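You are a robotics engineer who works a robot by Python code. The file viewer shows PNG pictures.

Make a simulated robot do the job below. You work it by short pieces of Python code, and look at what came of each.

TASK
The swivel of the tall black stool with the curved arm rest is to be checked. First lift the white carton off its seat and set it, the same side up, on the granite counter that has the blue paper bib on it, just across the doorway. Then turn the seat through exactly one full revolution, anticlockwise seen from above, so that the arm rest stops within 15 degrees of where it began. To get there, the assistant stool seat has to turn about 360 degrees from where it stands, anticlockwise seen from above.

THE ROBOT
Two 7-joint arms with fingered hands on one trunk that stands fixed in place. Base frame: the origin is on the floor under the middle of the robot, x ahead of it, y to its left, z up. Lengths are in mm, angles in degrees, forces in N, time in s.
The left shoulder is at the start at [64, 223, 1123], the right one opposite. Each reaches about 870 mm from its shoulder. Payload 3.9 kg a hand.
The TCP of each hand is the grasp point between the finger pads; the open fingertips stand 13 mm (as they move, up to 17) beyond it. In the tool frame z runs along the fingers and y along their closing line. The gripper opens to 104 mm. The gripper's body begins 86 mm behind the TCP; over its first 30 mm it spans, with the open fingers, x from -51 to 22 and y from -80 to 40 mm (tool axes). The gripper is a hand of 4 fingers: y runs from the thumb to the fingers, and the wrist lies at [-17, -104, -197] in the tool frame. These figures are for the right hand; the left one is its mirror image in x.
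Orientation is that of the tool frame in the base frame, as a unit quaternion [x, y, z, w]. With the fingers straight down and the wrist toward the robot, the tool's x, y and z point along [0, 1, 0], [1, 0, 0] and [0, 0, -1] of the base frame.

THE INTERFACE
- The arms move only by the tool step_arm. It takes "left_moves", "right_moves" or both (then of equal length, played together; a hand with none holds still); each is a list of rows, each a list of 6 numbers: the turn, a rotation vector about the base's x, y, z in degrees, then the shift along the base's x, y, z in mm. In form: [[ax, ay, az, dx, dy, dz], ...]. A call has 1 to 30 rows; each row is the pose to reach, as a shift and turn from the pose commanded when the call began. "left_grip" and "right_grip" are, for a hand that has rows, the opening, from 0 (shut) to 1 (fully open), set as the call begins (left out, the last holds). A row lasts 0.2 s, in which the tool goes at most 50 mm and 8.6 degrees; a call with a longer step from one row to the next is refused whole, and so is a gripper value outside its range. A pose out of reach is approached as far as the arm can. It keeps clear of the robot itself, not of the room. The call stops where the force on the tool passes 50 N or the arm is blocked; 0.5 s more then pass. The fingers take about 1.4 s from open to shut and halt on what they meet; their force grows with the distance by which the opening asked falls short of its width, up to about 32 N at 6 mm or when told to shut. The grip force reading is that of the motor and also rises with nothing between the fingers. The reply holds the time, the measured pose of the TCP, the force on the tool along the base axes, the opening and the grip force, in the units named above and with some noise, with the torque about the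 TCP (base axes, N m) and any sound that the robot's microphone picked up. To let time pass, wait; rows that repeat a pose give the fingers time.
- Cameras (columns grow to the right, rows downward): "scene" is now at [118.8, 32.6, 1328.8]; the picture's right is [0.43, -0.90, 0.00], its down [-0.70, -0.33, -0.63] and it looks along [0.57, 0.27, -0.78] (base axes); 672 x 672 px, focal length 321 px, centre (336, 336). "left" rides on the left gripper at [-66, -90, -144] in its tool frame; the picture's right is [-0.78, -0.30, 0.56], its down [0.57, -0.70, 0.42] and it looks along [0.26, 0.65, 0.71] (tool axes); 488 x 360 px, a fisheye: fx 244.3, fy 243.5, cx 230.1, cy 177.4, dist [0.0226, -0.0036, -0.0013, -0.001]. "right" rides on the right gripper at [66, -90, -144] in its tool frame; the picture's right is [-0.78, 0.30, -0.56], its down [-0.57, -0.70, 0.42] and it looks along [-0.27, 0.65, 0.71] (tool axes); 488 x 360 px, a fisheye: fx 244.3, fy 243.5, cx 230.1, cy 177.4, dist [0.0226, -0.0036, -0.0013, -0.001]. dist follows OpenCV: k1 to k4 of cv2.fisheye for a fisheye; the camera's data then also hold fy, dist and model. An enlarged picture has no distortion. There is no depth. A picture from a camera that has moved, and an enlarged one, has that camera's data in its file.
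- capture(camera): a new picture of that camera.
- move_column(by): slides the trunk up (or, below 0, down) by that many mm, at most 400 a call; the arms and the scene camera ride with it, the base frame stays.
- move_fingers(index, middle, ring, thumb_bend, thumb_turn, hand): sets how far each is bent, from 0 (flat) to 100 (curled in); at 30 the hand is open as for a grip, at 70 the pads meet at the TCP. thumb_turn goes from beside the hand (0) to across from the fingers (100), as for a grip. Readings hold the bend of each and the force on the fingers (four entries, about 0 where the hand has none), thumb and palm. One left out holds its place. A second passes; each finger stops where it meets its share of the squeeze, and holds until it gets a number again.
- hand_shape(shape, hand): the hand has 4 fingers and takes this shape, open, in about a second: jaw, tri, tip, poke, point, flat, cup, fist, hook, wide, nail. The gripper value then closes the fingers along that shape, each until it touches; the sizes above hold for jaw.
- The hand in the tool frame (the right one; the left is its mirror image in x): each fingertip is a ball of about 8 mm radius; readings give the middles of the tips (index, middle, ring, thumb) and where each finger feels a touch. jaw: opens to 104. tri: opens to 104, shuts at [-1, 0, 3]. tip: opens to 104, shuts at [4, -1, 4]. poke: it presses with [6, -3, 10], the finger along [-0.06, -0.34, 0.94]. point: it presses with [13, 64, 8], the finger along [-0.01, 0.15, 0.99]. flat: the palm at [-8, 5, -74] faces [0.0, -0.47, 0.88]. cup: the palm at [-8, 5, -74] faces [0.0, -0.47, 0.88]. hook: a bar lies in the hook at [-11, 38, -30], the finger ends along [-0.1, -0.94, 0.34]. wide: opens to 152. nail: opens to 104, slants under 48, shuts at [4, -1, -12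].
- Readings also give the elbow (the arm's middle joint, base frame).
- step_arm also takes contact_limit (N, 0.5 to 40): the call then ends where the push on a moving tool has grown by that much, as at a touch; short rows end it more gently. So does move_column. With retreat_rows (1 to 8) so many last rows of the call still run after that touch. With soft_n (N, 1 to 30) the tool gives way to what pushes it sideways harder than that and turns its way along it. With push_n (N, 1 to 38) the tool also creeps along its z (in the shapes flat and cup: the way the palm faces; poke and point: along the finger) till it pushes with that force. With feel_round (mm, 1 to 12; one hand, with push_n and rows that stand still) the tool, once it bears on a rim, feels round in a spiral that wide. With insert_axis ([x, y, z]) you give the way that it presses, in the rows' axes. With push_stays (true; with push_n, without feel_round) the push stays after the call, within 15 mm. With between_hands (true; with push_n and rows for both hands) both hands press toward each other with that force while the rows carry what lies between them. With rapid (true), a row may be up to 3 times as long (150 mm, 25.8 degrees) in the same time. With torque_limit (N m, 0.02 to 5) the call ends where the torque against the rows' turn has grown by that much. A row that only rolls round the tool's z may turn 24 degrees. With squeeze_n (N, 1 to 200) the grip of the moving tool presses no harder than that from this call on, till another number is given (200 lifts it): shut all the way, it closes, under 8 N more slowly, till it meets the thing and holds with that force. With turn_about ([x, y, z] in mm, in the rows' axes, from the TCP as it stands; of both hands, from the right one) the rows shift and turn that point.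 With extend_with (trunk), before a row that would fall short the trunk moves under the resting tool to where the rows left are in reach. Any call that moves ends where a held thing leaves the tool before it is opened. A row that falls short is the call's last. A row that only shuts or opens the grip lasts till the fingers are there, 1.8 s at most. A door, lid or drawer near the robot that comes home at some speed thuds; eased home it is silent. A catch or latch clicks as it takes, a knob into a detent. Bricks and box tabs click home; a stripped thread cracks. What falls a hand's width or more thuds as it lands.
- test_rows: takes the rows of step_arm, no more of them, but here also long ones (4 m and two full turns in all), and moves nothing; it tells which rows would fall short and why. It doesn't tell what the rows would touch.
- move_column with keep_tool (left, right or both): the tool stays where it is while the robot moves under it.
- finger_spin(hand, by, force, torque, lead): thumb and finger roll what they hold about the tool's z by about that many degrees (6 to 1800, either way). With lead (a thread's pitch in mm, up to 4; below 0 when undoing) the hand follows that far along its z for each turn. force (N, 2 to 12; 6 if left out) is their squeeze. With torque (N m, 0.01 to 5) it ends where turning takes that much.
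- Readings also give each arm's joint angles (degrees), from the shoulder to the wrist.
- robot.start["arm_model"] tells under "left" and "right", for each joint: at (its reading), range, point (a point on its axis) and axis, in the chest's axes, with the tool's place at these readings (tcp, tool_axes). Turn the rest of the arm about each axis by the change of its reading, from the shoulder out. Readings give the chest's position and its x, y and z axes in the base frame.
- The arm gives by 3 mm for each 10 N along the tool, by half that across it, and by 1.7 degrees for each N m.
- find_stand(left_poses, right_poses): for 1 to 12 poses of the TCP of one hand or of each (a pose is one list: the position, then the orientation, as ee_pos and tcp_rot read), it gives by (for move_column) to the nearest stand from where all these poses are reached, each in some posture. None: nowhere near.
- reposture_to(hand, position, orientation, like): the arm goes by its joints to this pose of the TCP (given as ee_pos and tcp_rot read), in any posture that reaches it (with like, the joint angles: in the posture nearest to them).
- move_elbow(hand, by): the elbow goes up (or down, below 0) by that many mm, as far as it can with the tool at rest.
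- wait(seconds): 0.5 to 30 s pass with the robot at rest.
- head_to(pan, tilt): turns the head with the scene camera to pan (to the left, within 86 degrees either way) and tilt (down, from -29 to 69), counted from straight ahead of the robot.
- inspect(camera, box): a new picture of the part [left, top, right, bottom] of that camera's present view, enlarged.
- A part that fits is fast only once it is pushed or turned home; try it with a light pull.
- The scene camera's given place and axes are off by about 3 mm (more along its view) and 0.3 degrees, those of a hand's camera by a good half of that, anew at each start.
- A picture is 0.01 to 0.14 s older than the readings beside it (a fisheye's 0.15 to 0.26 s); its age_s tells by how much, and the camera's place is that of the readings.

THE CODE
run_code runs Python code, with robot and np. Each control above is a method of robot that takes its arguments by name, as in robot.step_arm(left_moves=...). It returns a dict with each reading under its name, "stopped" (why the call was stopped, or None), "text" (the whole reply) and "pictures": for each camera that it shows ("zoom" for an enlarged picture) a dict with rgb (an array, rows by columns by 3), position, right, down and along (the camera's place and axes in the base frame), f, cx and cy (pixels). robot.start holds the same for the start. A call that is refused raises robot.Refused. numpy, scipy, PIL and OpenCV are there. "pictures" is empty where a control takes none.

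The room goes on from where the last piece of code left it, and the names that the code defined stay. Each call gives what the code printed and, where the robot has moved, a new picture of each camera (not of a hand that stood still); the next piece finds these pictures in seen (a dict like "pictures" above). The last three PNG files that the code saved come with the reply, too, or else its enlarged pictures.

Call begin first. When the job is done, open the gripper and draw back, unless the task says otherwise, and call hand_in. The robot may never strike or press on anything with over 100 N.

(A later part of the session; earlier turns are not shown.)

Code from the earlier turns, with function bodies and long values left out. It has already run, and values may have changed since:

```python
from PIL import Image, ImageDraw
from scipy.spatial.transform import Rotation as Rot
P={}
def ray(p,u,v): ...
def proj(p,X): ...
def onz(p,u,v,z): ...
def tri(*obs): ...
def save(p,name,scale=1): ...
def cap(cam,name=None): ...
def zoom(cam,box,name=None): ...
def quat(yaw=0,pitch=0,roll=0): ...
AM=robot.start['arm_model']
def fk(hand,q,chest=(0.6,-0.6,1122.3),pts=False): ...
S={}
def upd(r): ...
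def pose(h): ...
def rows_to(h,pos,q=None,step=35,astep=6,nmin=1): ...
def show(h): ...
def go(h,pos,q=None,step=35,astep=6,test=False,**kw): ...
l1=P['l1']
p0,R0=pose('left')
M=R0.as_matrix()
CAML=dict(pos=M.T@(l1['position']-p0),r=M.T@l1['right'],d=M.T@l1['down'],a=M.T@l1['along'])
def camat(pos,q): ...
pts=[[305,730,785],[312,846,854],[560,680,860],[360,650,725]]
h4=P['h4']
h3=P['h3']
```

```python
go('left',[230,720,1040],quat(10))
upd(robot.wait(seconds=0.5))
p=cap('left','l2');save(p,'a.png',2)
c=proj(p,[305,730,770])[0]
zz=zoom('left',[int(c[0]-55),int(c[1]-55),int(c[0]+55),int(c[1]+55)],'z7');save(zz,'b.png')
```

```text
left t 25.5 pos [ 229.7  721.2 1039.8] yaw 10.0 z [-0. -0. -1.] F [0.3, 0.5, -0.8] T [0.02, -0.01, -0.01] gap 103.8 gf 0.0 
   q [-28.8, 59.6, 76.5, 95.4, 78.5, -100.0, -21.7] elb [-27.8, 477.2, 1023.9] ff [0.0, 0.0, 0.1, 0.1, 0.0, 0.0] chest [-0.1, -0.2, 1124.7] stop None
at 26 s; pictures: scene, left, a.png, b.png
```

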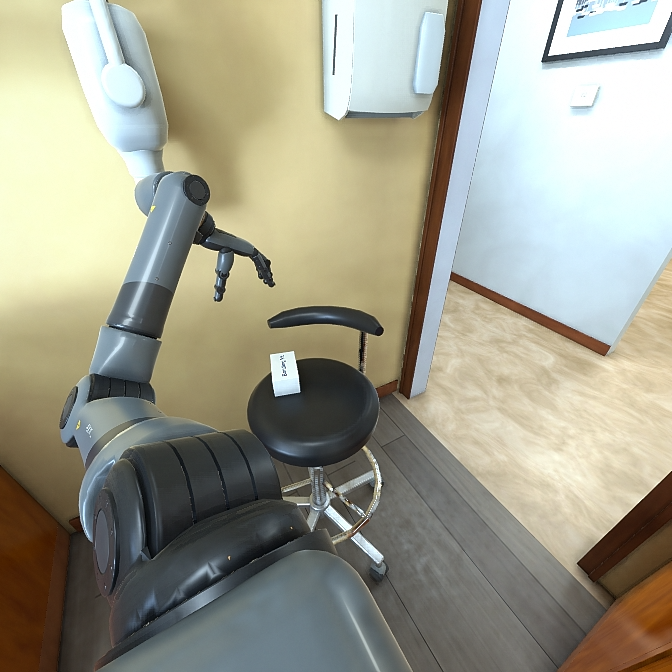

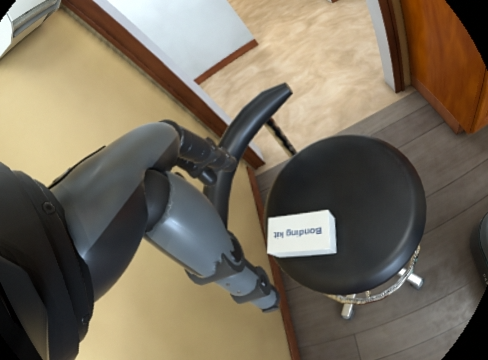

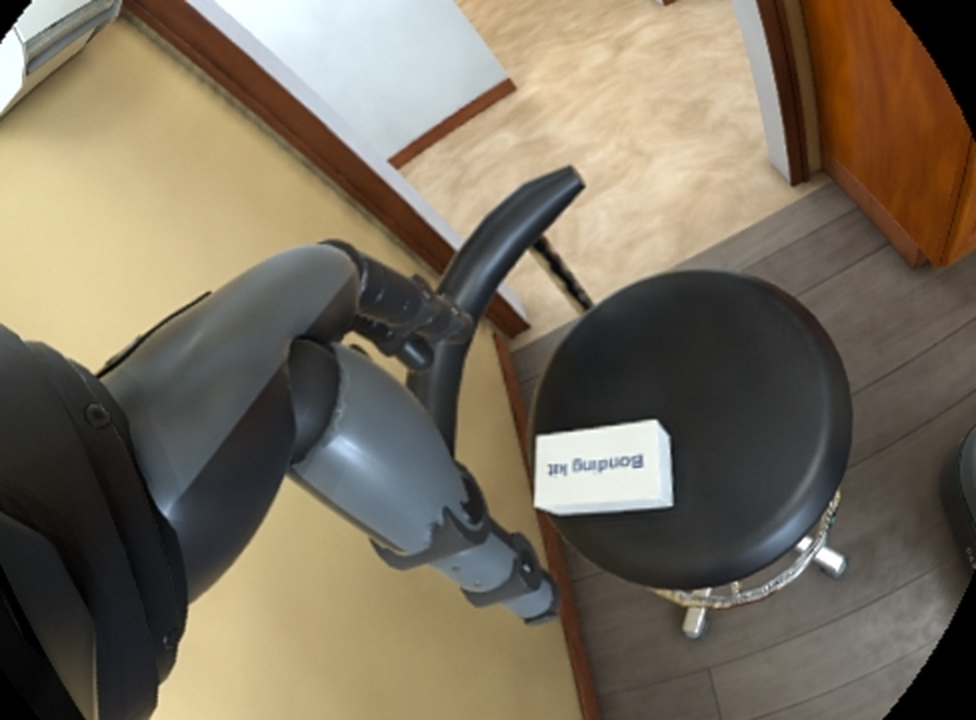

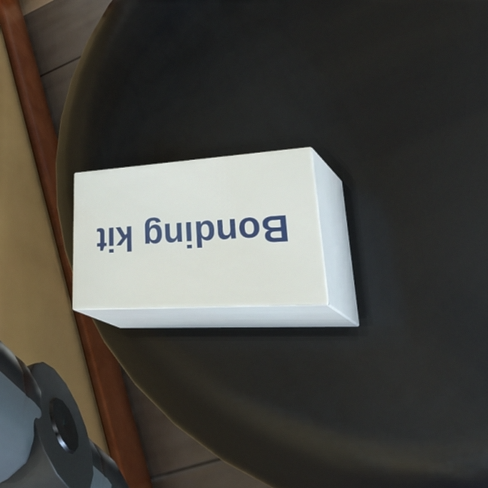

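```python
z3,z4,z7=P['z3'],P['z4'],P['z7']
C={}
for n,a,b,c in [('farL',(137,179),(86,348),(73,310)),('farR',(364,144),(84,154),(75,173)),('nearL',(160,436),(331,361),(328,305)),('nearR',(411,394),(308,141),(311,147)),('botL',(185,580),(396,333),(359,326)),('botR',(427,540),(369,134),(342,181))]:
    X,e=tri((z3,*a),(z4,*b),(z7,*c));C[n]=X;print(n,X,e,tri((z3,*a),(z7,*c))[0],tri((z4,*b),(z7,*c))[0])
cc=(C['farL']+C['farR']+C['nearL']+C['nearR'])/4;print(cc)
w=(C['farR']+C['nearR']-C['farL']-C['nearL'])/2;l=(C['farR']-C['nearR']+C['farL']-C['nearL'])/2
print(w,np.linalg.norm(w),np.degrees(np.arctan2(w[1],w[0])),l,np.linalg.norm(l),np.degrees(np.arctan2(l[1],l[0]))-90)
P['ref_scene']=seen['scene']
zz=zoom('scene',[255,280,395,420],'ref_arm')
zz=zoom('scene',[260,440,410,590],'ref_base')
zz=zoom('left',[200,60,440,330],'z8')
```

```text
farL [290.69 809.35 771.86] [3.8, 2.3, 2.1] [292.21 811.29 770.5 ] [289.74 811.87 767.26]
farR [356.53 789.16 772.84] [4.0, 2.5, 1.9] [358.53 790.97 771.41] [355.45 790.5  769.89]
nearL [255.74 697.07 773.74] [3.6, 2.1, 2.0] [257.02 698.25 772.65] [254.39 698.32 770.21]
nearR [321.53 676.93 774.57] [3.6, 2.1, 1.8] [322.99 677.88 773.6 ] [320.36 677.67 772.02]
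botL [256.21 695.45 719.62] [3.4, 2.3, 2.1] [257.41 696.79 718.63] [255.12 697.02 714.19]
botR [321.88 675.5  719.76] [3.5, 1.9, 1.8] [323.2  676.35 718.76] [320.77 676.25 717.01]
[306.12 743.13 773.25]
[ 65.82 -20.17   0.9 ] 68.84557222048872 -17.035874945659813 [ 34.98 112.26  -1.8 ] 117.59441356811145 -17.305129375095973
at 26 s; pictures: 090_zoom.png, 091_zoom.png, 092_zoom.png
```

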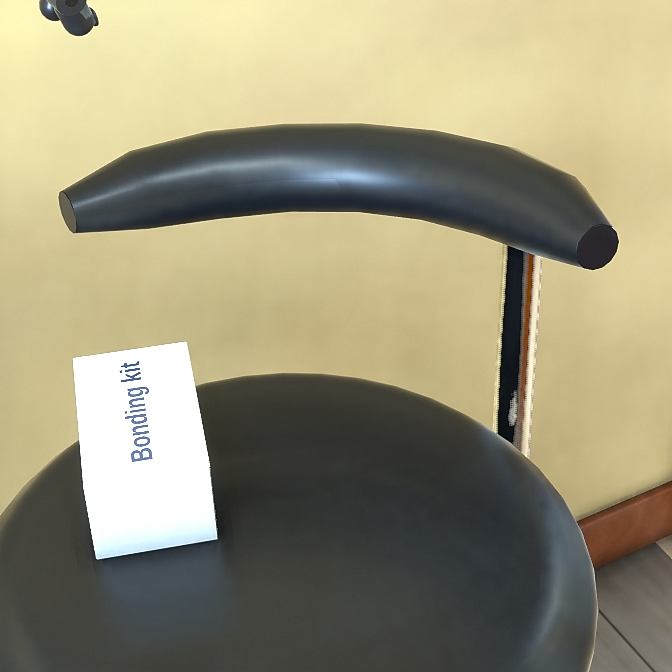

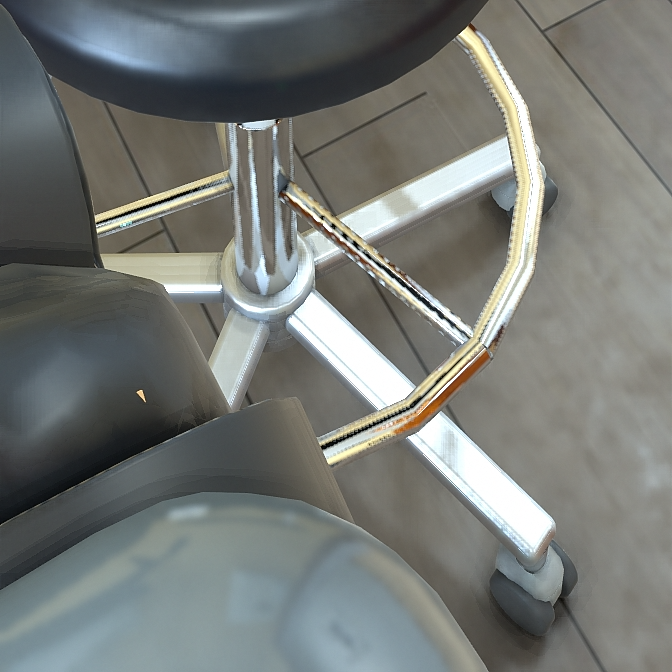

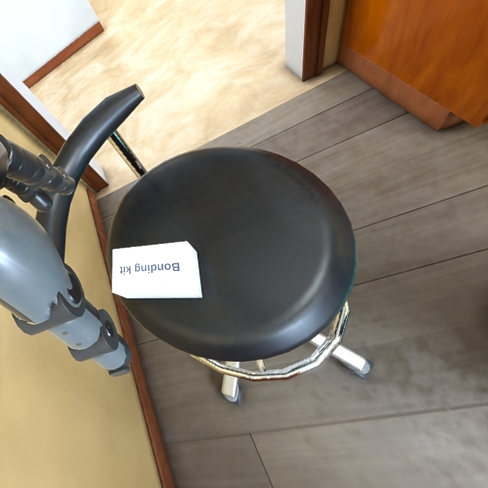

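```python
go('left',[304,737,1040],quat(-17))
upd(robot.move_column(by=-110));show('left');show('right')
print(go('left',[304,737,745],quat(-17),test=True))
```

```text
left t 27.4 pos [ 304.8  735.5 1040.1] yaw -17.2 z [ 0. -0. -1.] F [0.2, 0.1, 0.0] T [0.01, -0.02, 0.03] gap 103.8 gf 0.0 
   q [-17.0, 77.2, 60.3, 68.4, 91.4, -102.1, -48.5] elb [43.2, 508.8, 1087.8] ff [0.0, 0.0, 0.1, 0.0, 0.0, 0.1] chest [-0.1, -0.0, 1124.7] stop None
left t 29.3 pos [303.8 737.2 931.2] yaw -17.1 z [ 0. -0. -1.] F [-0.3, 0.1, 0.7] T [0.0, 0.01, 0.02] gap 103.8 gf 0.1 
   q [-18.7, 78.4, 60.5, 67.8, 93.1, -101.3, -48.4] elb [40.4, 509.8, 981.2] ff [0.1, 0.1, 0.0, 0.1, 0.0, 0.0] chest [-0.4, -0.4, 1011.5] stop None
right t 29.3 pos [ 389.6 -559.2  981.7] yaw -44.7 z [ 0.  0. -1.] F [0.1, 0.2, -0.5] T [-0.04, -0.01, -0.01] gap 103.6 gf 0.1 
   q [70.2, 140.3, -68.8, 106.4, -82.0, 64.0, -145.0] elb [-34.2, -447.5, 1156.6] ff [0.0, 0.1, 0.1, 0.0, 0.1, 0.1] chest [-0.4, -0.4, 1011.5] stop None
every row is in reach
left fingertips at the last pose, as now bent (base frame): [[357.0, 707.0, 741.0], [365.0, 729.0, 740.0], [372.0, 752.0, 744.0], [247.0, 753.0, 743.0]]
at 29 s; pictures: scene, right, left
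```

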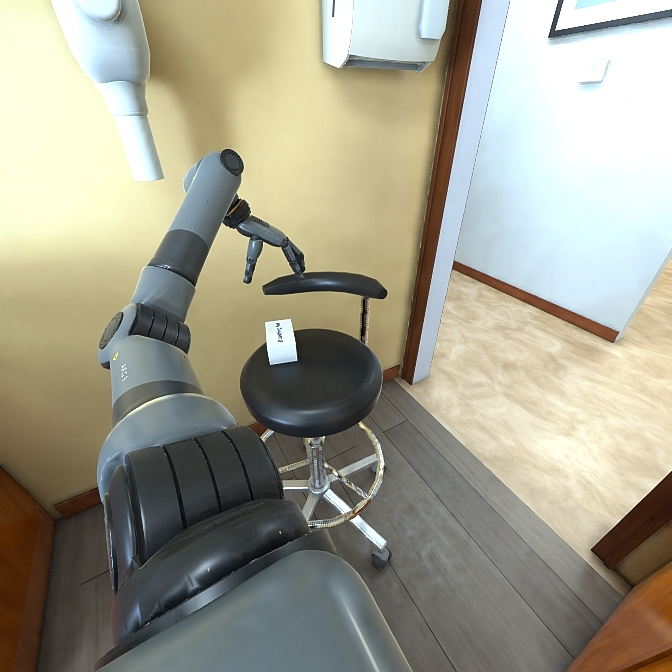

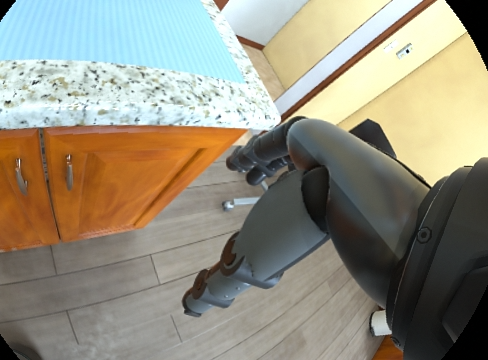

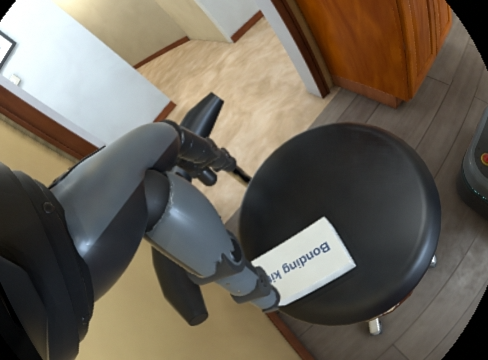

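```python
P['l3']=seen['left'];P['sc2']=seen['scene'];P['r2']=seen['right']
zz=zoom('scene',[240,410,410,580],'ref_base2')
zz=zoom('scene',[225,260,405,440],'ref_arm2')
go('left',[304,737,820],quat(-17),step=20)
upd(robot.wait(seconds=0.5))
p=cap('left','l4')
im=Image.fromarray(p['rgb']).resize((976,720));d=ImageDraw.Draw(im)
for n,X in C.items():
    u,v=proj(p,X)[0]*2;d.ellipse([u-3,v-3,u+3,v+3],fill='red')
im.save('a.png');save(P['ref_base2'],'b.png');save(P['ref_arm2'],'c.png')
```

```text
left t 31.1 pos [305.1 736.1 818.2] yaw -17.1 z [-0.01  0.   -1.  ] F [0.4, -0.6, 0.1] T [0.0, 0.0, 0.01] gap 103.8 gf 0.0 
   q [-19.0, 67.0, 53.8, 72.7, 88.6, -93.1, -53.4] elb [25.4, 496.5, 925.8] ff [0.0, 0.1, 0.1, 0.0, 0.1, 0.1] chest [-0.2, -0.5, 1011.5] stop None
at 32 s; pictures: scene, left, a.png, b.png, c.png
```

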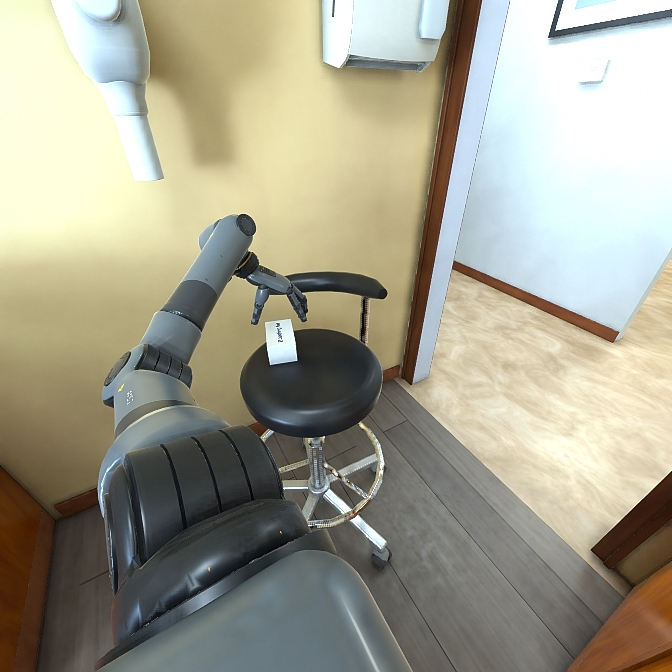

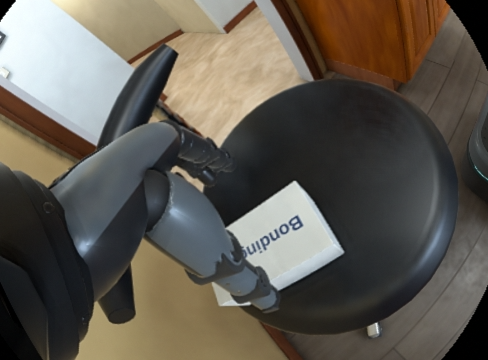

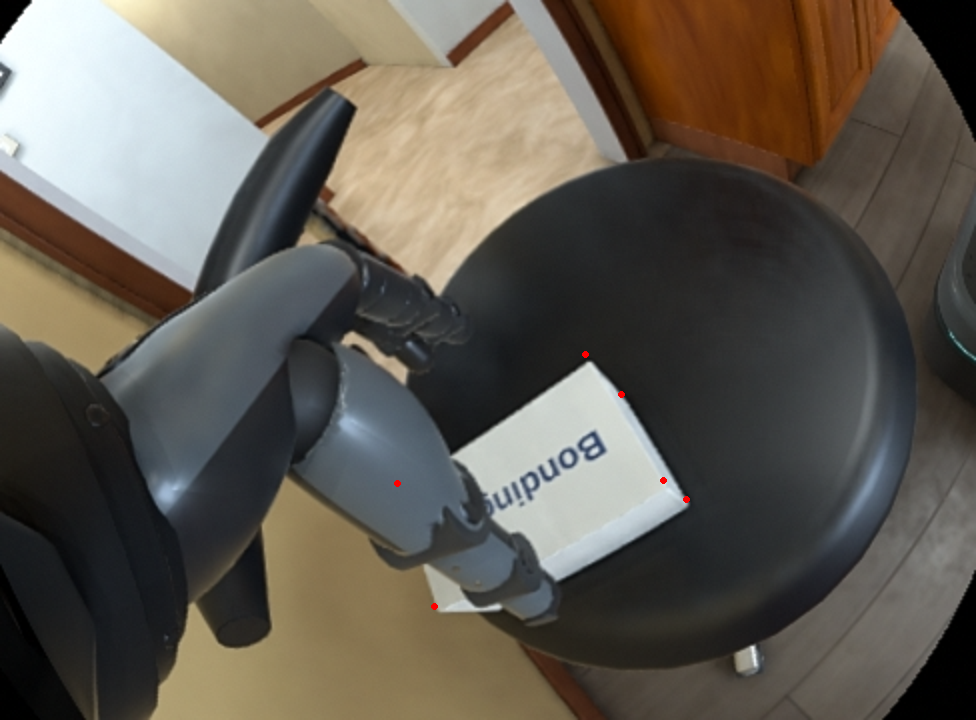

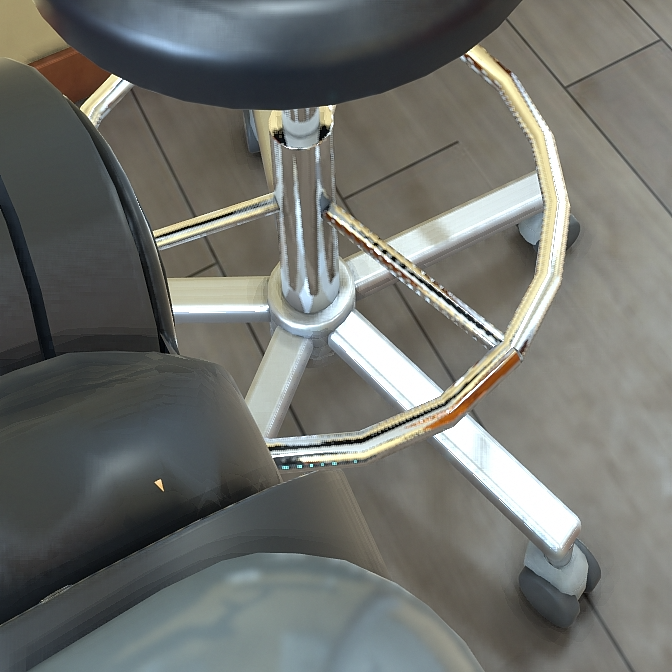

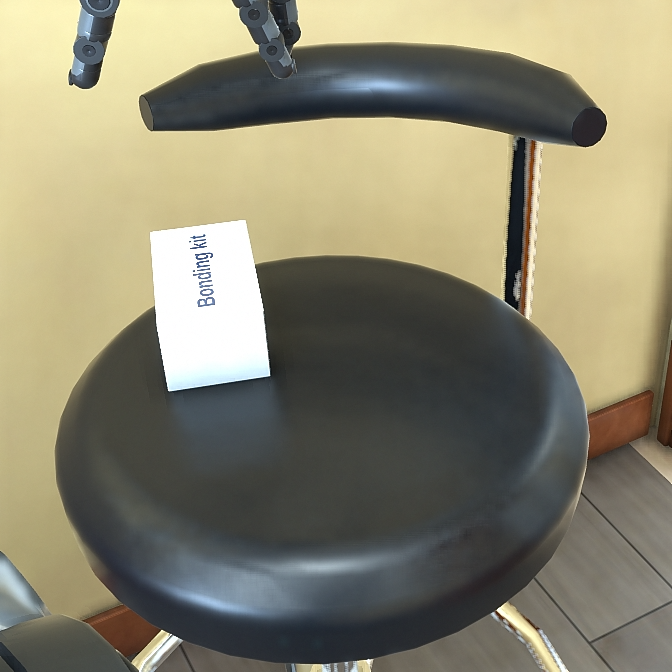

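```python
l4=P['l4']
print(tri((l4,295,181),(z4,308,141),(z7,311,147)),tri((l4,344.5,253),(z4,396,333),(z7,359,326)),tri((l4,218.5,305),(z4,86,348),(z7,73,310)))
go('left',[302.5,738,744],quat(-17),step=10,contact_limit=6)
```

```text
(array([320.41, 677.96, 770.71]), [0.7, 0.3, 0.9]) (array([254.85, 697.11, 713.71]), [0.7, 0.4, 1.1]) (array([289.73, 811.42, 768.16]), [0.4, 0.9, 0.6])
left t 35.0 pos [301.6 737.9 745.3] yaw -17.2 z [-0. -0. -1.] F [-0.1, 1.0, -0.7] T [-0.04, 0.01, -0.02] gap 103.8 gf 0.1 
   q [-18.6, 61.9, 48.7, 70.6, 87.3, -87.1, -59.0] elb [20.3, 488.5, 898.2] ff [0.0, 0.1, 0.1, 0.0, 0.0, 0.0] chest [-0.1, -0.3, 1011.4] stop None
at 35 s; pictures: scene, left
```

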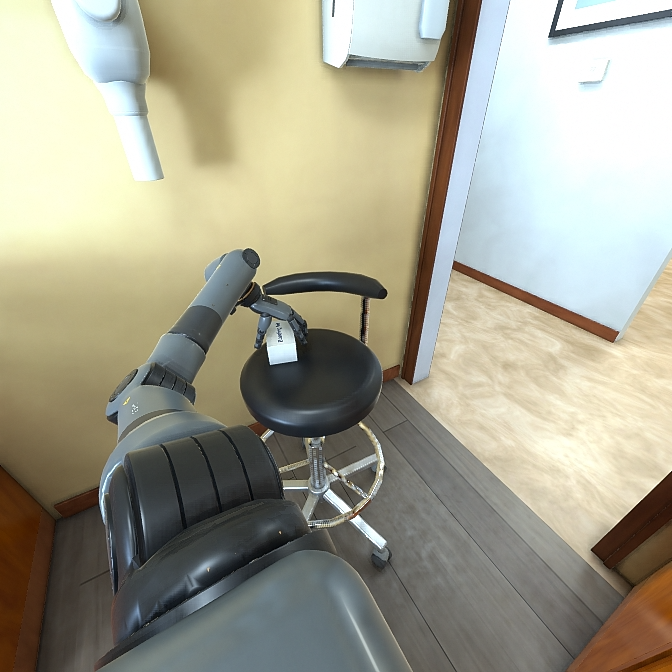

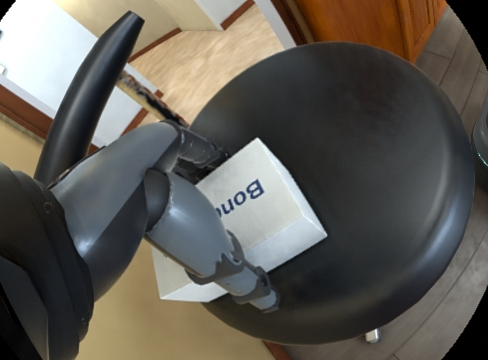

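```python
P['l5']=seen['left']
go('left',[303.5,738.5,741],quat(-17),step=5)
r=upd(robot.step_arm(left_moves=[[0]*6]*6,left_grip=0.0,squeeze_n=12));show('left');print(S['left_fingertips'])
p0,_=pose('left')
go('left',p0+[0,0,30],step=6)
upd(robot.wait(seconds=1));show('left')
```

```text
left t 35.6 pos [302.1 737.3 740.4] yaw -16.7 z [-0. -0. -1.] F [-0.2, 1.1, -0.3] T [0.02, 0.0, -0.03] gap 103.8 gf 0.0 
   q [-18.3, 61.6, 48.2, 70.5, 87.0, -86.4, -58.8] elb [21.9, 486.9, 899.7] ff [0.0, 0.0, 0.0, 0.0, 0.0, 0.1] chest [-0.1, -0.3, 1011.4] stop None
left t 38.5 pos [302.4 737.2 740.1] yaw -16.7 z [ 0. -0. -1.] F [0.4, -0.1, 0.1] T [0.01, -0.01, -0.02] gap 65.9 gf 11.9 
   q [-18.2, 61.6, 48.2, 70.4, 87.0, -86.4, -58.9] elb [22.3, 487.6, 898.2] ff [6.7, 3.5, 1.6, 0.0, 11.6, 0.0] chest [-0.1, -0.3, 1011.4] stop None
   ! left_touch: [[-10.2, 33.4, 4.9], [10.7, 33.1, 4.4], [32.5, 32.9, 0.3], [0.2, -35.8, 2.6]]
[[-10.2, 37.0, 4.5], [10.7, 38.8, 3.4], [33.7, 38.8, 0.7], [0.4, -43.3, 2.6]]
left t 39.8 pos [304.3 738.5 770.1] yaw -16.7 z [ 0. -0. -1.] F [0.3, -0.6, -1.8] T [-0.01, 0.0, -0.01] gap 65.9 gf 11.7 
   q [-18.8, 63.5, 50.5, 71.5, 87.7, -88.8, -56.7] elb [22.7, 490.1, 907.8] ff [6.6, 3.4, 1.6, 0.1, 11.5, 0.0] chest [-0.1, -0.2, 1011.4] stop None
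   ! left_touch: [[-9.6, 33.0, 3.6], [11.7, 32.6, 3.5], [33.4, 32.6, -0.2], [-0.1, -36.0, 3.4]]
left t 40.8 pos [304.3 738.6 769.8] yaw -16.7 z [ 0. -0. -1.] F [0.0, 0.0, -1.0] T [0.0, 0.01, 0.04] gap 65.9 gf 11.8 
   q [-18.7, 63.5, 50.4, 71.5, 87.7, -88.8, -56.7] elb [23.3, 489.7, 906.8] ff [6.6, 3.5, 1.6, 0.0, 11.6, 0.0] chest [-0.1, -0.1, 1011.4] stop None
   ! left_touch: [[-9.4, 32.4, 4.0], [10.7, 32.9, 3.7], [33.4, 32.3, 0.1], [0.2, -36.2, 3.2]]
at 41 s; pictures: scene, left
```

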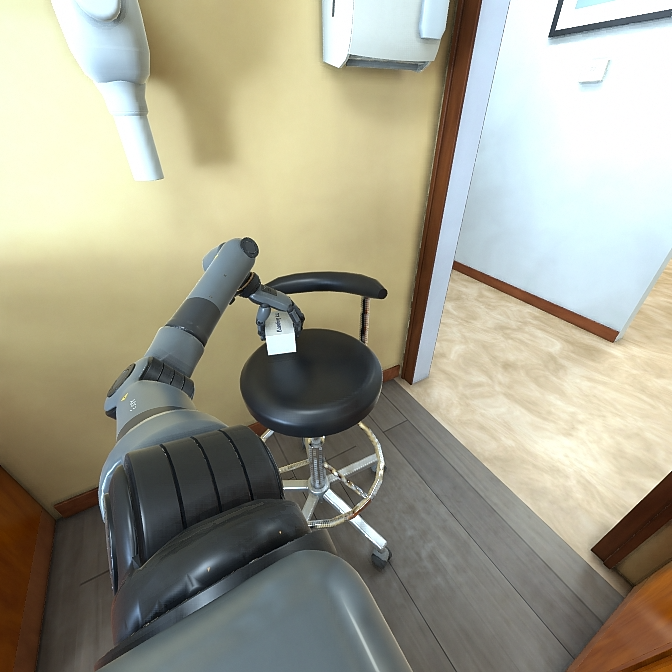

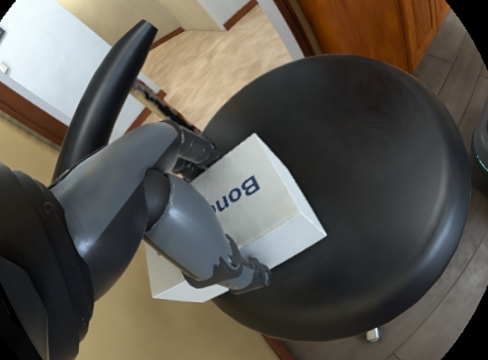

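```python
go('left',[305,680,830],step=20)
go('left',[330,600,930],step=25)
upd(robot.move_column(by=110));show('left')
upd(robot.head_to(pan=15,tilt=40))
print(go('left',[560,250,1020],quat(-20),test=True))
print(go('left',[645,-135,1000],quat(-25),test=True))
```

```text
left t 42.3 pos [304.6 679.2 830.1] yaw -16.7 z [-0. -0. -1.] F [1.0, -0.1, -0.8] T [-0.03, 0.01, 0.0] gap 65.7 gf 11.6 
   q [-26.2, 59.3, 58.8, 92.1, 89.3, -92.6, -42.6] elb [-11.0, 481.8, 901.5] ff [6.7, 3.1, 1.5, 0.1, 11.5, 0.0] chest [1.2, 0.1, 1012.1] stop None
   ! left_touch: [[-10.3, 32.5, 3.7], [10.1, 32.8, 3.7], [32.6, 32.6, -0.5], [0.2, -35.5, 2.6]]
left t 43.9 pos [329.2 600.9 931.6] yaw -16.7 z [-0. -0. -1.] F [0.6, 0.4, -2.8] T [-0.02, 0.01, -0.03] gap 65.7 gf 11.8 
   q [-25.3, 63.5, 65.2, 106.9, 93.8, -98.9, -23.7] elb [-5.1, 490.0, 923.8] ff [6.7, 3.1, 1.5, 0.0, 11.4, 0.0] chest [1.2, 0.1, 1012.1] stop None
   ! left_touch: [[-10.5, 33.7, 4.0], [10.2, 33.0, 4.3], [32.7, 33.6, -0.7], [-1.0, -36.1, 3.2]]
left t 45.8 pos [ 331.   599.7 1039.5] yaw -16.7 z [-0. -0. -1.] F [0.2, 0.2, -1.4] T [-0.02, 0.01, 0.02] gap 65.8 gf 12.1 
   q [-26.4, 64.1, 65.5, 106.7, 94.6, -98.2, -23.7] elb [-7.4, 490.0, 1034.5] ff [6.5, 3.2, 2.0, 0.0, 11.6, 0.0] chest [0.3, 0.3, 1121.0] stop None
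   ! left_touch: [[-9.8, 33.2, 3.6], [11.2, 32.5, 4.1], [32.8, 33.6, 0.1], [0.4, -36.3, 2.6]]
every row is in reach
left fingertips at the last pose, as now bent (base frame): [[591.0, 229.0, 1017.0], [599.0, 248.0, 1017.0], [607.0, 269.0, 1021.0], [518.0, 266.0, 1018.0]]
every row is in reach
left fingertips at the last pose, as now bent (base frame): [[674.0, -159.0, 997.0], [684.0, -140.0, 997.0], [693.0, -120.0, 1001.0], [605.0, -115.0, 998.0]]
at 47 s; pictures: scene, right, left
```

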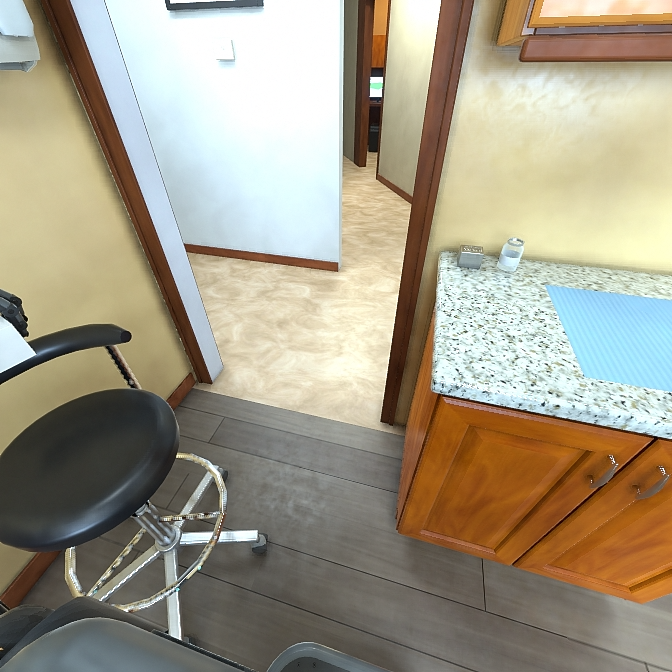

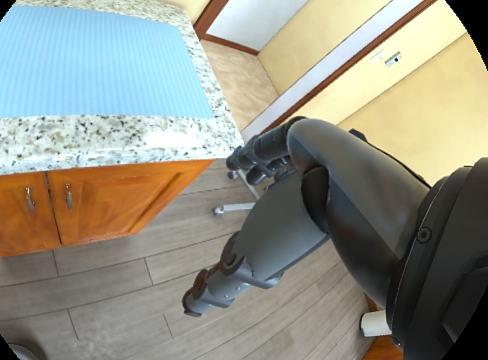

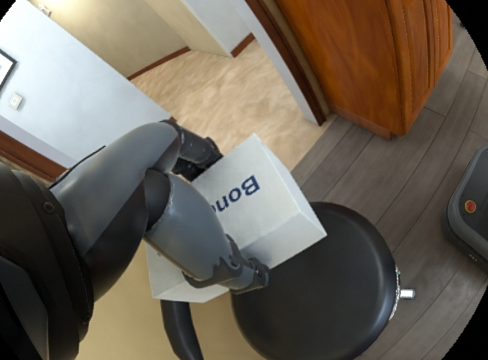

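```python
P['sc3']=seen['scene']
print(tri((P['r1'],214,118),(P['r2'],245,83)))
print(tri((P['sc3'],583,377),(P['h2'],328,319),(P['s_right'],335,292),(P['h5'],409,490)))
for z in(890,900,910): print(onz(P['sc3'],583,377,z),onz(P['sc3'],434,383,z),onz(P['sc3'],440,253,z),onz(P['sc3'],660,418,z))
go('left',[560,250,1030],quat(-20),step=30)
go('left',[650,-140,1010],quat(-25),step=25)
print(go('left',[650,-140,915],quat(-25),test=True))
print(go('left',[660,-155,915],quat(-25),test=True))
```

```text
(array([ 626.07, -749.69,  917.41]), [0.7, 0.7])
(array([ 632.93, -311.94,  910.66]), [2.6, 4.2, 1.0, 2.9])
[ 656.55 -324.8   890.  ] [567.78 -51.11 890.  ] [1131.33  -51.95  890.  ] [ 586.02 -421.08  890.  ]
[ 644.98 -317.15  900.  ] [558.17 -49.49 900.  ] [1109.29  -50.31  900.  ] [ 576.01 -411.3   900.  ]
[ 633.42 -309.49  910.  ] [548.56 -47.88 910.  ] [1087.24  -48.67  910.  ] [ 566.   -401.52  910.  ]
left t 50.7 pos [ 557.1  251.5 1031.2] yaw -19.8 z [ 0.01  0.   -1.  ] F [-0.2, 0.3, -0.8] T [-0.03, -0.03, 0.03] gap 65.7 gf 11.3 
   q [-23.6, 136.0, 27.3, 118.6, 111.3, -33.0, 25.9] elb [143.9, 422.5, 1321.1] ff [6.5, 3.2, 1.8, 0.1, 11.5, 0.1] chest [-0.5, -0.1, 1123.1] stop None
   ! left_touch: [[-10.5, 32.5, 3.8], [11.3, 32.8, 4.0], [33.1, 33.0, -0.4], [0.3, -36.8, 2.6]]
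left t 52.6 pos [ 592.7  101.9 1022.8] yaw -21.9 z [ 0.  0. -1.] F [0.4, -0.7, -2.1] T [-0.03, -0.01, 0.0] gap 65.8 gf 12.0 
   q [-66.5, 146.8, 76.2, 109.3, 87.4, -46.5, 48.0] elb [243.9, 392.8, 1266.2] ff [6.5, 3.1, 1.7, 0.0, 11.4, 0.0] chest [-1.1, -1.8, 1121.3] stop None
   ! left_touch: [[-8.9, 33.2, 4.4], [10.6, 33.0, 4.2], [34.1, 33.4, 0.2], [0.2, -37.5, 3.5]]
   ! left hand out of reach, approached as far as the arm can: row 7 (row 7: joint 1, 2 at its end (1 is at the shoulder); short by 14.0 mm and 0.0 degrees)
left hand would fall short: row 1, 2, 3, 4, 5, 6, 7, 8 (row 1: joint 1, 2 at its end (1 is at the shoulder); short by 33.0 mm and 0.0 degrees; another posture of the arm reaches the last pose; with extend_with the robot looks for a place from which the rows are in reach)
left fingertips at the last pose, as now bent (base frame): [[681.0, -164.0, 911.0], [690.0, -145.0, 911.0], [700.0, -126.0, 915.0], [612.0, -120.0, 912.0]]
left hand would fall short: row 1, 2, 3, 4, 5, 6, 7, 8, 9 (row 1: joint 1, 2 at its end (1 is at the shoulder); short by 31.0 mm and 0.0 degrees; another posture of the arm reaches the last pose; with extend_with the robot looks for a place from which the rows are in reach)
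left fingertips at the last pose, as now bent (base frame): [[691.0, -179.0, 911.0], [700.0, -160.0, 911.0], [710.0, -141.0, 915.0], [622.0, -135.0, 912.0]]
at 53 s; pictures: scene, left
```

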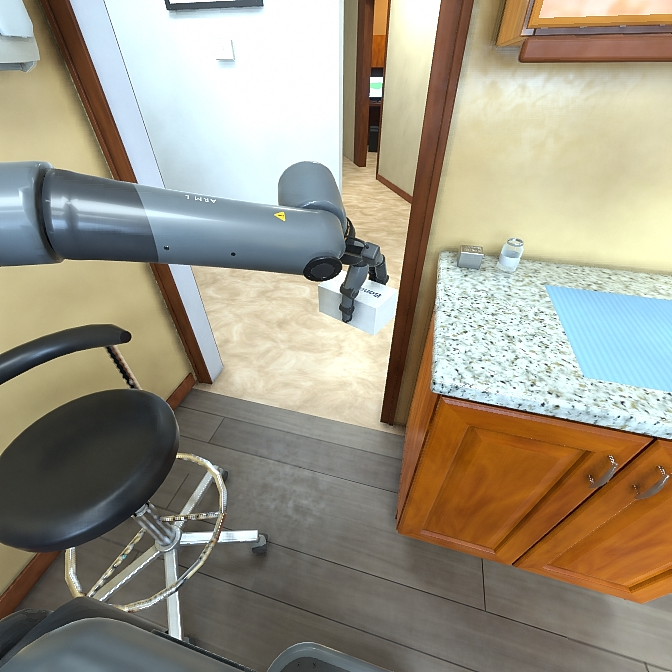

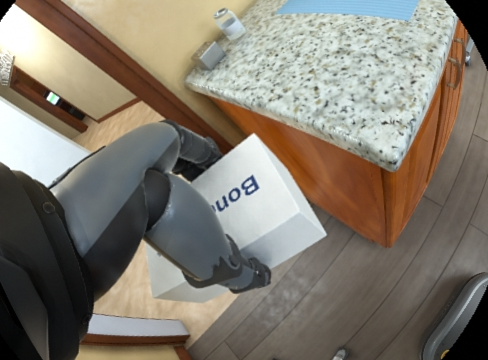

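```python
from scipy.optimize import least_squares
def ik(hand,pos,q,q0,chest=None,w=0.02,elbz=None):
    chest=np.array(S['chest position']) if chest is None else np.array(chest)
    Rt=Rot.from_quat(q);rg=np.array(AM[hand]['range']);q0=np.clip(np.array(q0,float),rg[:,0]+.1,rg[:,1]-.1)
    def f(x):
        p,M,PP=fk(hand,x,chest,True)
        e=[p-pos,(Rot.from_matrix(M)*Rt.inv()).as_rotvec(degrees=True)*5,w*(x-q0)]
        if elbz is not None: e.append([0.2*(PP[3,2]-elbz)])
        return np.concatenate(e)
    s=least_squares(f,q0,bounds=(rg[:,0],rg[:,1]),max_nfev=60)
    return s.x,np.linalg.norm(s.fun[:6]),fk(hand,s.x,chest,True)[2]
for pos in ([650,-140,935],[650,-140,1010],[592,102,1022],[560,250,1030]):
  for q0 in ([60,40,-20,60,110,-60,0],[90,40,-60,60,110,-40,0],[30,40,20,60,110,-60,0]):
    x,e,PP=ik('left',np.array(pos),quat(-25),q0);print(pos,x,round(e,1),PP[3])
```

```text
[650, -140, 935] [ 73.61  15.62 -59.11  76.67  44.6  -72.6   46.94] 0.0 [ 369.35  204.42 1061.85]
[650, -140, 935] [ 90.88  24.56 -82.85  79.63  63.4  -58.    58.7 ] 0.0 [ 379.71  219.92 1151.36]
[650, -140, 935] [ 65.53   6.42 -45.52  73.97  31.5  -79.06  37.92] 0.0 [ 350.96  174.57 1018.03]
[650, -140, 1010] [ 81.98  17.85 -57.19  76.62  52.4  -77.01  46.32] 0.0 [ 377.89  202.3  1108.49]
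[650, -140, 1010] [100.1   27.04 -82.7   79.32  73.92 -60.41  55.59] 0.0 [ 373.73  217.24 1202.54]
[650, -140, 1010] [ 74.17   8.57 -43.46  74.03  38.48 -84.37  38.42] 0.0 [ 366.45  172.52 1063.01]
[592, 102, 1022] [ 56.97  55.34 -37.64 116.04  62.11 -82.38  37.8 ] 0.0 [ 298.86  407.86 1073.51]
[592, 102, 1022] [ 83.13  72.16 -70.06 118.14  75.54 -61.19  45.67] 0.0 [ 277.84  430.29 1191.94]
[592, 102, 1022] [ 50.24  43.21 -27.31 114.71  53.2  -92.5   31.83] 0.0 [ 305.79  372.55 1019.32]
[560, 250, 1030] [ 37.28  77.87 -17.76 121.27  79.4  -74.42  22.81] 0.0 [ 194.3   486.51 1101.37]
[560, 250, 1030] [ 78.5   97.24 -68.17 123.58  92.19 -53.33  24.4 ] 0.0 [ 166.68  485.08 1215.53]
[560, 250, 1030] [ 33.35  63.81  -8.51 120.58  70.76 -86.53  19.8 ] 0.0 [ 215.58  462.97 1040.26]
at 53 s; pictures: none, as the robot has not moved
```

```python
go('left',[560,270,1030],quat(-22),step=20)
upd(robot.move_elbow(hand='left',by=-230));show('left')
print(go('left',[650,-140,1010],quat(-25),test=True))
```

```text
left t 54.9 pos [ 561.3  270.8 1029.3] yaw -22.0 z [ 0. -0. -1.] F [-0.5, -0.7, -0.3] T [-0.01, 0.0, 0.0] gap 65.3 gf 11.1 
   q [-49.2, 123.7, 55.5, 115.2, 102.4, -43.9, 21.7] elb [146.3, 463.8, 1262.1] ff [5.9, 3.6, 1.7, 0.0, 11.3, 0.1] chest [-0.6, -2.0, 1121.3] stop None
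   ! left_touch: [[-10.7, 33.4, 4.0], [11.3, 32.5, 3.7], [33.1, 33.8, 0.5], [-0.1, -37.0, 2.8]]
left t 56.1 pos [ 561.1  271.1 1029.5] yaw -21.9 z [ 0. -0. -1.] F [0.0, 0.1, -1.3] T [-0.01, -0.02, -0.01] gap 65.6 gf 11.8 
   q [-64.8, 122.1, 71.8, 114.8, 98.3, -47.0, 22.5] elb [147.3, 469.9, 1245.2] ff [6.4, 3.5, 1.6, 0.0, 11.5, 0.0] chest [-0.9, -1.7, 1121.6] stop None
   ! left_touch: [[-9.6, 34.1, 3.6], [11.3, 32.8, 4.5], [33.1, 33.6, 0.0], [0.7, -36.4, 3.6]]
left hand would fall short: row 6, 7, 8, 9, 10, 11, 12, 13 (row 6: joint 1, 2 at its end (1 is at the shoulder); short by 23.0 mm and 0.0 degrees; another posture of the arm reaches the last pose; with extend_with the robot looks for a place from which the rows are in reach)
left fingertips at the last pose, as now bent (base frame): [[679.0, -165.0, 1007.0], [689.0, -147.0, 1007.0], [699.0, -127.0, 1011.0], [611.0, -122.0, 1008.0]]
at 56 s; pictures: scene, left
```

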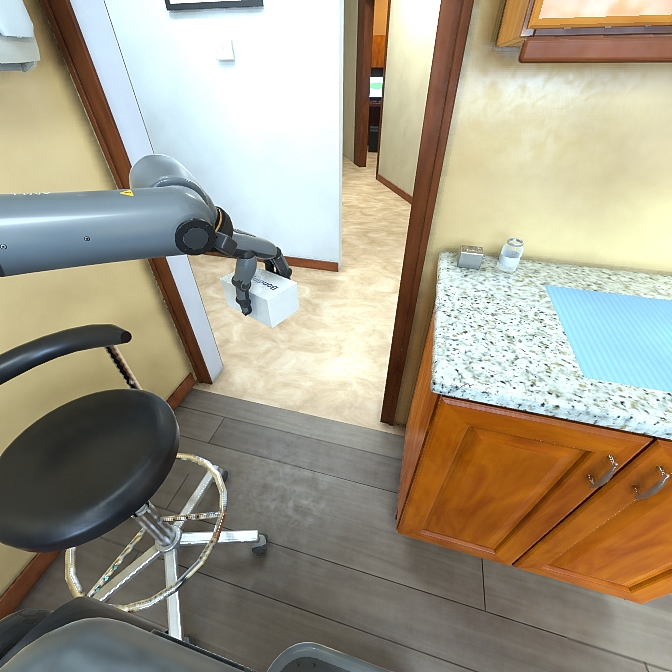

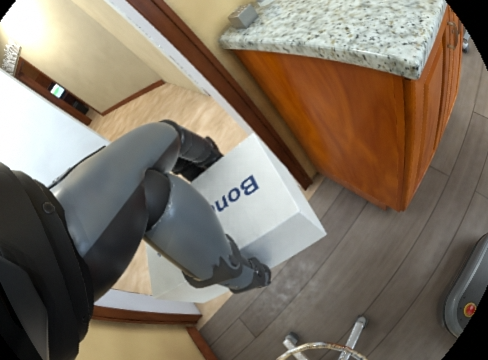

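```python
q0=np.array(S['left_joint angles'])
x,e,PP=ik('left',np.array([560,270,1040]),quat(-22),[37,78,-18,121,79,-74,23]);print(x,e)
for t in np.linspace(0,1,9):
    p,M,PP=fk('left',q0+(x-q0)*t,S['chest position'],True);print(round(t,2),p,M[:,2],PP[3])
QT=x
```

```text
[ 35.94  80.24 -15.45 120.49  80.6  -74.67  23.58] 0.0006625785551335325
0.0 [ 559.28  269.56 1029.42] [ 0. -0. -1.] [ 146.39  467.37 1246.75]
0.12 [ 553.52  321.14 1050.46] [ 0.03  0.05 -1.  ] [ 120.28  476.9  1244.8 ]
0.25 [ 544.49  361.7  1063.38] [ 0.05  0.08 -1.  ] [  99.38  486.84 1232.47]
0.38 [ 536.28  387.84 1066.69] [ 0.05  0.07 -1.  ] [  86.92  496.19 1211.95]
0.5 [ 532.49  397.14 1061.95] [ 0.05  0.04 -1.  ] [  85.16  503.73 1186.39]
0.62 [ 534.78  388.54 1052.9 ] [ 0.04  0.01 -1.  ] [  95.16  508.13 1159.58]
0.75 [ 542.29  362.61 1044.05] [ 0.03 -0.02 -1.  ] [ 116.55  508.13 1135.51]
0.88 [ 552.02  321.74 1039.12] [ 0.01 -0.02 -1.  ] [ 147.59  502.63 1117.91]
1.0 [ 560.  270. 1040.] [-0.  0. -1.] [ 185.28  490.89 1109.8 ]
at 56 s; pictures: none, as the robot has not moved
```

```python
upd(robot.reposture_to(hand='left',position=[560,270,1040],orientation=[float(a) for a in quat(-22)],like=[float(a) for a in QT]));show('left')
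print(go('left',[650,-140,1010],quat(-25),test=True))
```

```text
left t 59.8 pos [ 560.4  270.5 1039.3] yaw -21.8 z [-0.  0. -1.] F [0.0, 0.7, -1.7] T [-0.02, -0.03, 0.01] gap 65.8 gf 12.4 
   q [35.8, 79.3, -14.8, 120.7, 80.1, -75.7, 23.9] elb [185.8, 490.2, 1101.4] ff [6.5, 3.5, 1.5, 0.0, 11.5, 0.0] chest [-0.2, 0.8, 1119.7] stop None
   ! left_touch: [[-9.8, 33.3, 3.9], [11.6, 33.2, 3.4], [33.3, 33.0, 0.7], [0.7, -37.4, 3.6]]
every row is in reach
left fingertips at the last pose, as now bent (base frame): [[680.0, -166.0, 1007.0], [690.0, -147.0, 1007.0], [699.0, -127.0, 1011.0], [612.0, -123.0, 1008.0]]
at 60 s; pictures: scene, left
```

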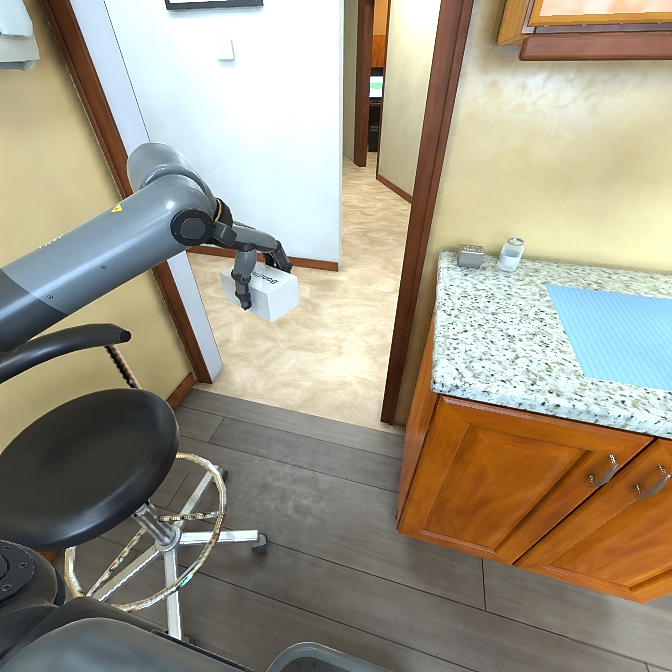

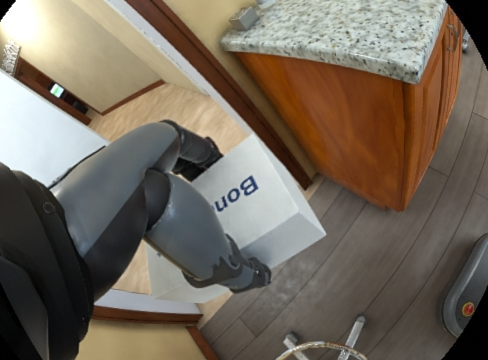

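```python
t=go('left',[650,-165,1010],quat(-22),test=True);print(t)
tgt=[650,-165,1010] if 'every row' in t else [650,-140,1010]
go('left',tgt,quat(-22),step=25)
upd(robot.head_to(pan=-10,tilt=40))
print(go('left',[tgt[0],tgt[1],920],quat(-22),test=True))
```

```text
every row is in reach
left fingertips at the last pose, as now bent (base frame): [[681.0, -189.0, 1007.0], [690.0, -170.0, 1007.0], [698.0, -150.0, 1011.0], [611.0, -150.0, 1008.0]]
left t 64.0 pos [ 649.  -166.1 1010.5] yaw -22.4 z [ 0. -0. -1.] F [-0.2, -0.4, -0.7] T [-0.01, -0.01, 0.0] gap 65.8 gf 11.4 
   q [84.6, 13.0, -58.2, 71.5, 50.9, -77.3, 49.7] elb [376.2, 174.7, 1111.7] ff [6.5, 3.5, 1.3, 0.0, 11.5, 0.1] chest [-0.2, 1.2, 1119.2] stop None
   ! left_touch: [[-10.0, 32.8, 4.1], [11.7, 33.9, 3.7], [32.4, 33.0, -0.3], [-0.6, -36.1, 2.2]]
every row is in reach
left fingertips at the last pose, as now bent (base frame): [[682.0, -187.0, 916.0], [691.0, -168.0, 916.0], [699.0, -148.0, 920.0], [612.0, -148.0, 917.0]]
at 65 s; pictures: scene, left
```

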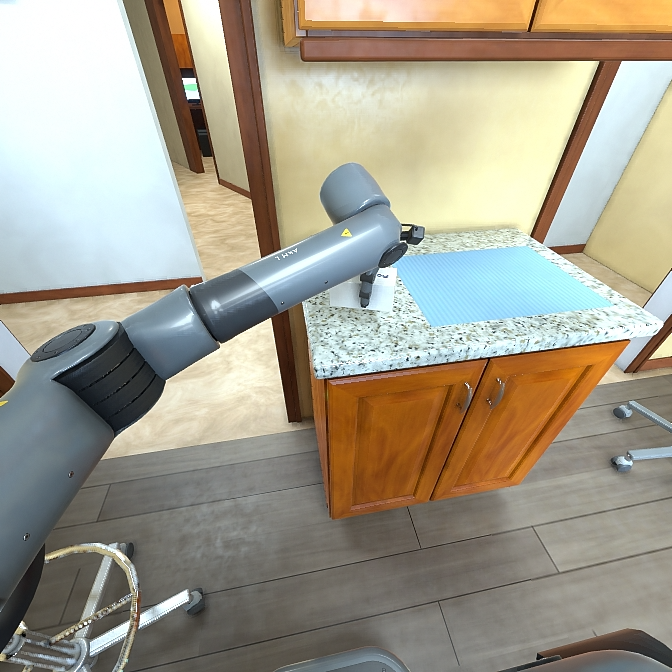

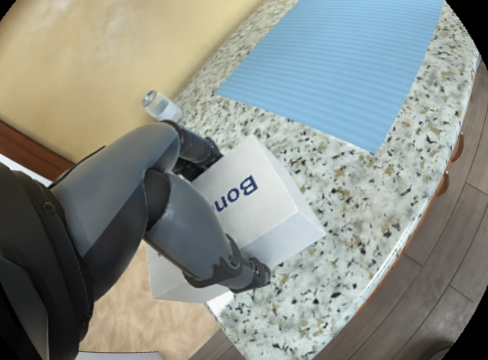

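```python
print(tri((seen['left'],376,153),(seen['scene'],432,326),(P['sc3'],583,377)))
go('left',[650,-165,962],quat(-22),step=15)
upd(robot.wait(seconds=0.6));show('left')
p0,_=pose('left')
r=upd(robot.step_arm(left_moves=[[0,0,0,0,0,-2.0*(i+1)] for i in range(22)],contact_limit=3));show('left')
upd(robot.wait(seconds=0.6));show('left')
```

```text
(array([ 621.52, -304.23,  920.79]), [0.8, 3.3, 2.5])
left t 66.8 pos [ 650.9 -163.9  961.7] yaw -21.9 z [ 0.    0.01 -1.  ] F [-0.5, 0.7, -1.3] T [0.0, 0.01, -0.01] gap 65.4 gf 11.6 
   q [80.4, 12.7, -61.9, 72.0, 47.6, -73.7, 51.8] elb [376.1, 179.3, 1091.9] ff [6.6, 3.6, 1.3, 0.0, 11.5, 0.0] chest [0.2, -1.0, 1122.5] stop None
   ! left_touch: [[-10.2, 33.6, 3.5], [11.0, 32.8, 4.3], [33.6, 33.5, 0.4], [0.6, -35.6, 3.1]]
left t 67.3 pos [ 651.  -163.8  962. ] yaw -21.9 z [ 0.    0.01 -1.  ] F [-0.5, -0.5, -2.2] T [0.02, 0.01, -0.02] gap 66.0 gf 11.8 
   q [80.5, 12.7, -61.9, 72.0, 47.6, -73.7, 51.8] elb [376.1, 179.3, 1091.9] ff [6.1, 3.6, 1.6, 0.0, 11.0, 0.1] chest [0.2, -0.9, 1122.5] stop None
   ! left_touch: [[-10.0, 33.1, 4.0], [12.2, 33.7, 4.1], [33.6, 32.8, -0.1], [-0.9, -35.7, 2.5]]
left t 70.8 pos [ 650.3 -165.   938.7] yaw -21.9 z [-0.    0.01 -1.  ] F [0.2, -1.1, -1.2] T [0.0, -0.06, 0.01] gap 64.5 gf 12.2 
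   q [78.6, 11.9, -63.0, 71.3, 46.2, -72.2, 52.2] elb [373.6, 182.0, 1081.4] ff [7.1, 3.4, 1.3, 0.0, 11.5, 0.1] chest [0.0, -0.8, 1122.5] stop stopped in row 15 (left hand): the force on the tool changed by as much as was asked; the commanded pose now lies on the row's line, as far along as the tool got
   ! left_touch: [[-9.7, 32.9, 3.8], [10.8, 33.7, 4.3], [33.2, 32.7, 0.6], [-0.1, -36.8, 3.2]]
left t 71.4 pos [ 650.4 -164.6  938.6] yaw -21.9 z [-0.  0. -1.] F [0.4, -0.2, -0.3] T [0.0, -0.02, 0.0] gap 64.4 gf 12.1 
   q [78.5, 12.1, -63.0, 71.4, 46.2, -72.2, 52.1] elb [373.6, 182.0, 1081.4] ff [6.0, 3.5, 1.5, 0.0, 11.0, 0.0] chest [0.0, -0.9, 1122.5] stop None
   ! left_touch: [[-9.8, 33.1, 3.9], [11.1, 33.5, 3.8], [32.8, 33.9, 0.1], [0.0, -37.0, 3.4]]
at 71 s; pictures: scene, left
```

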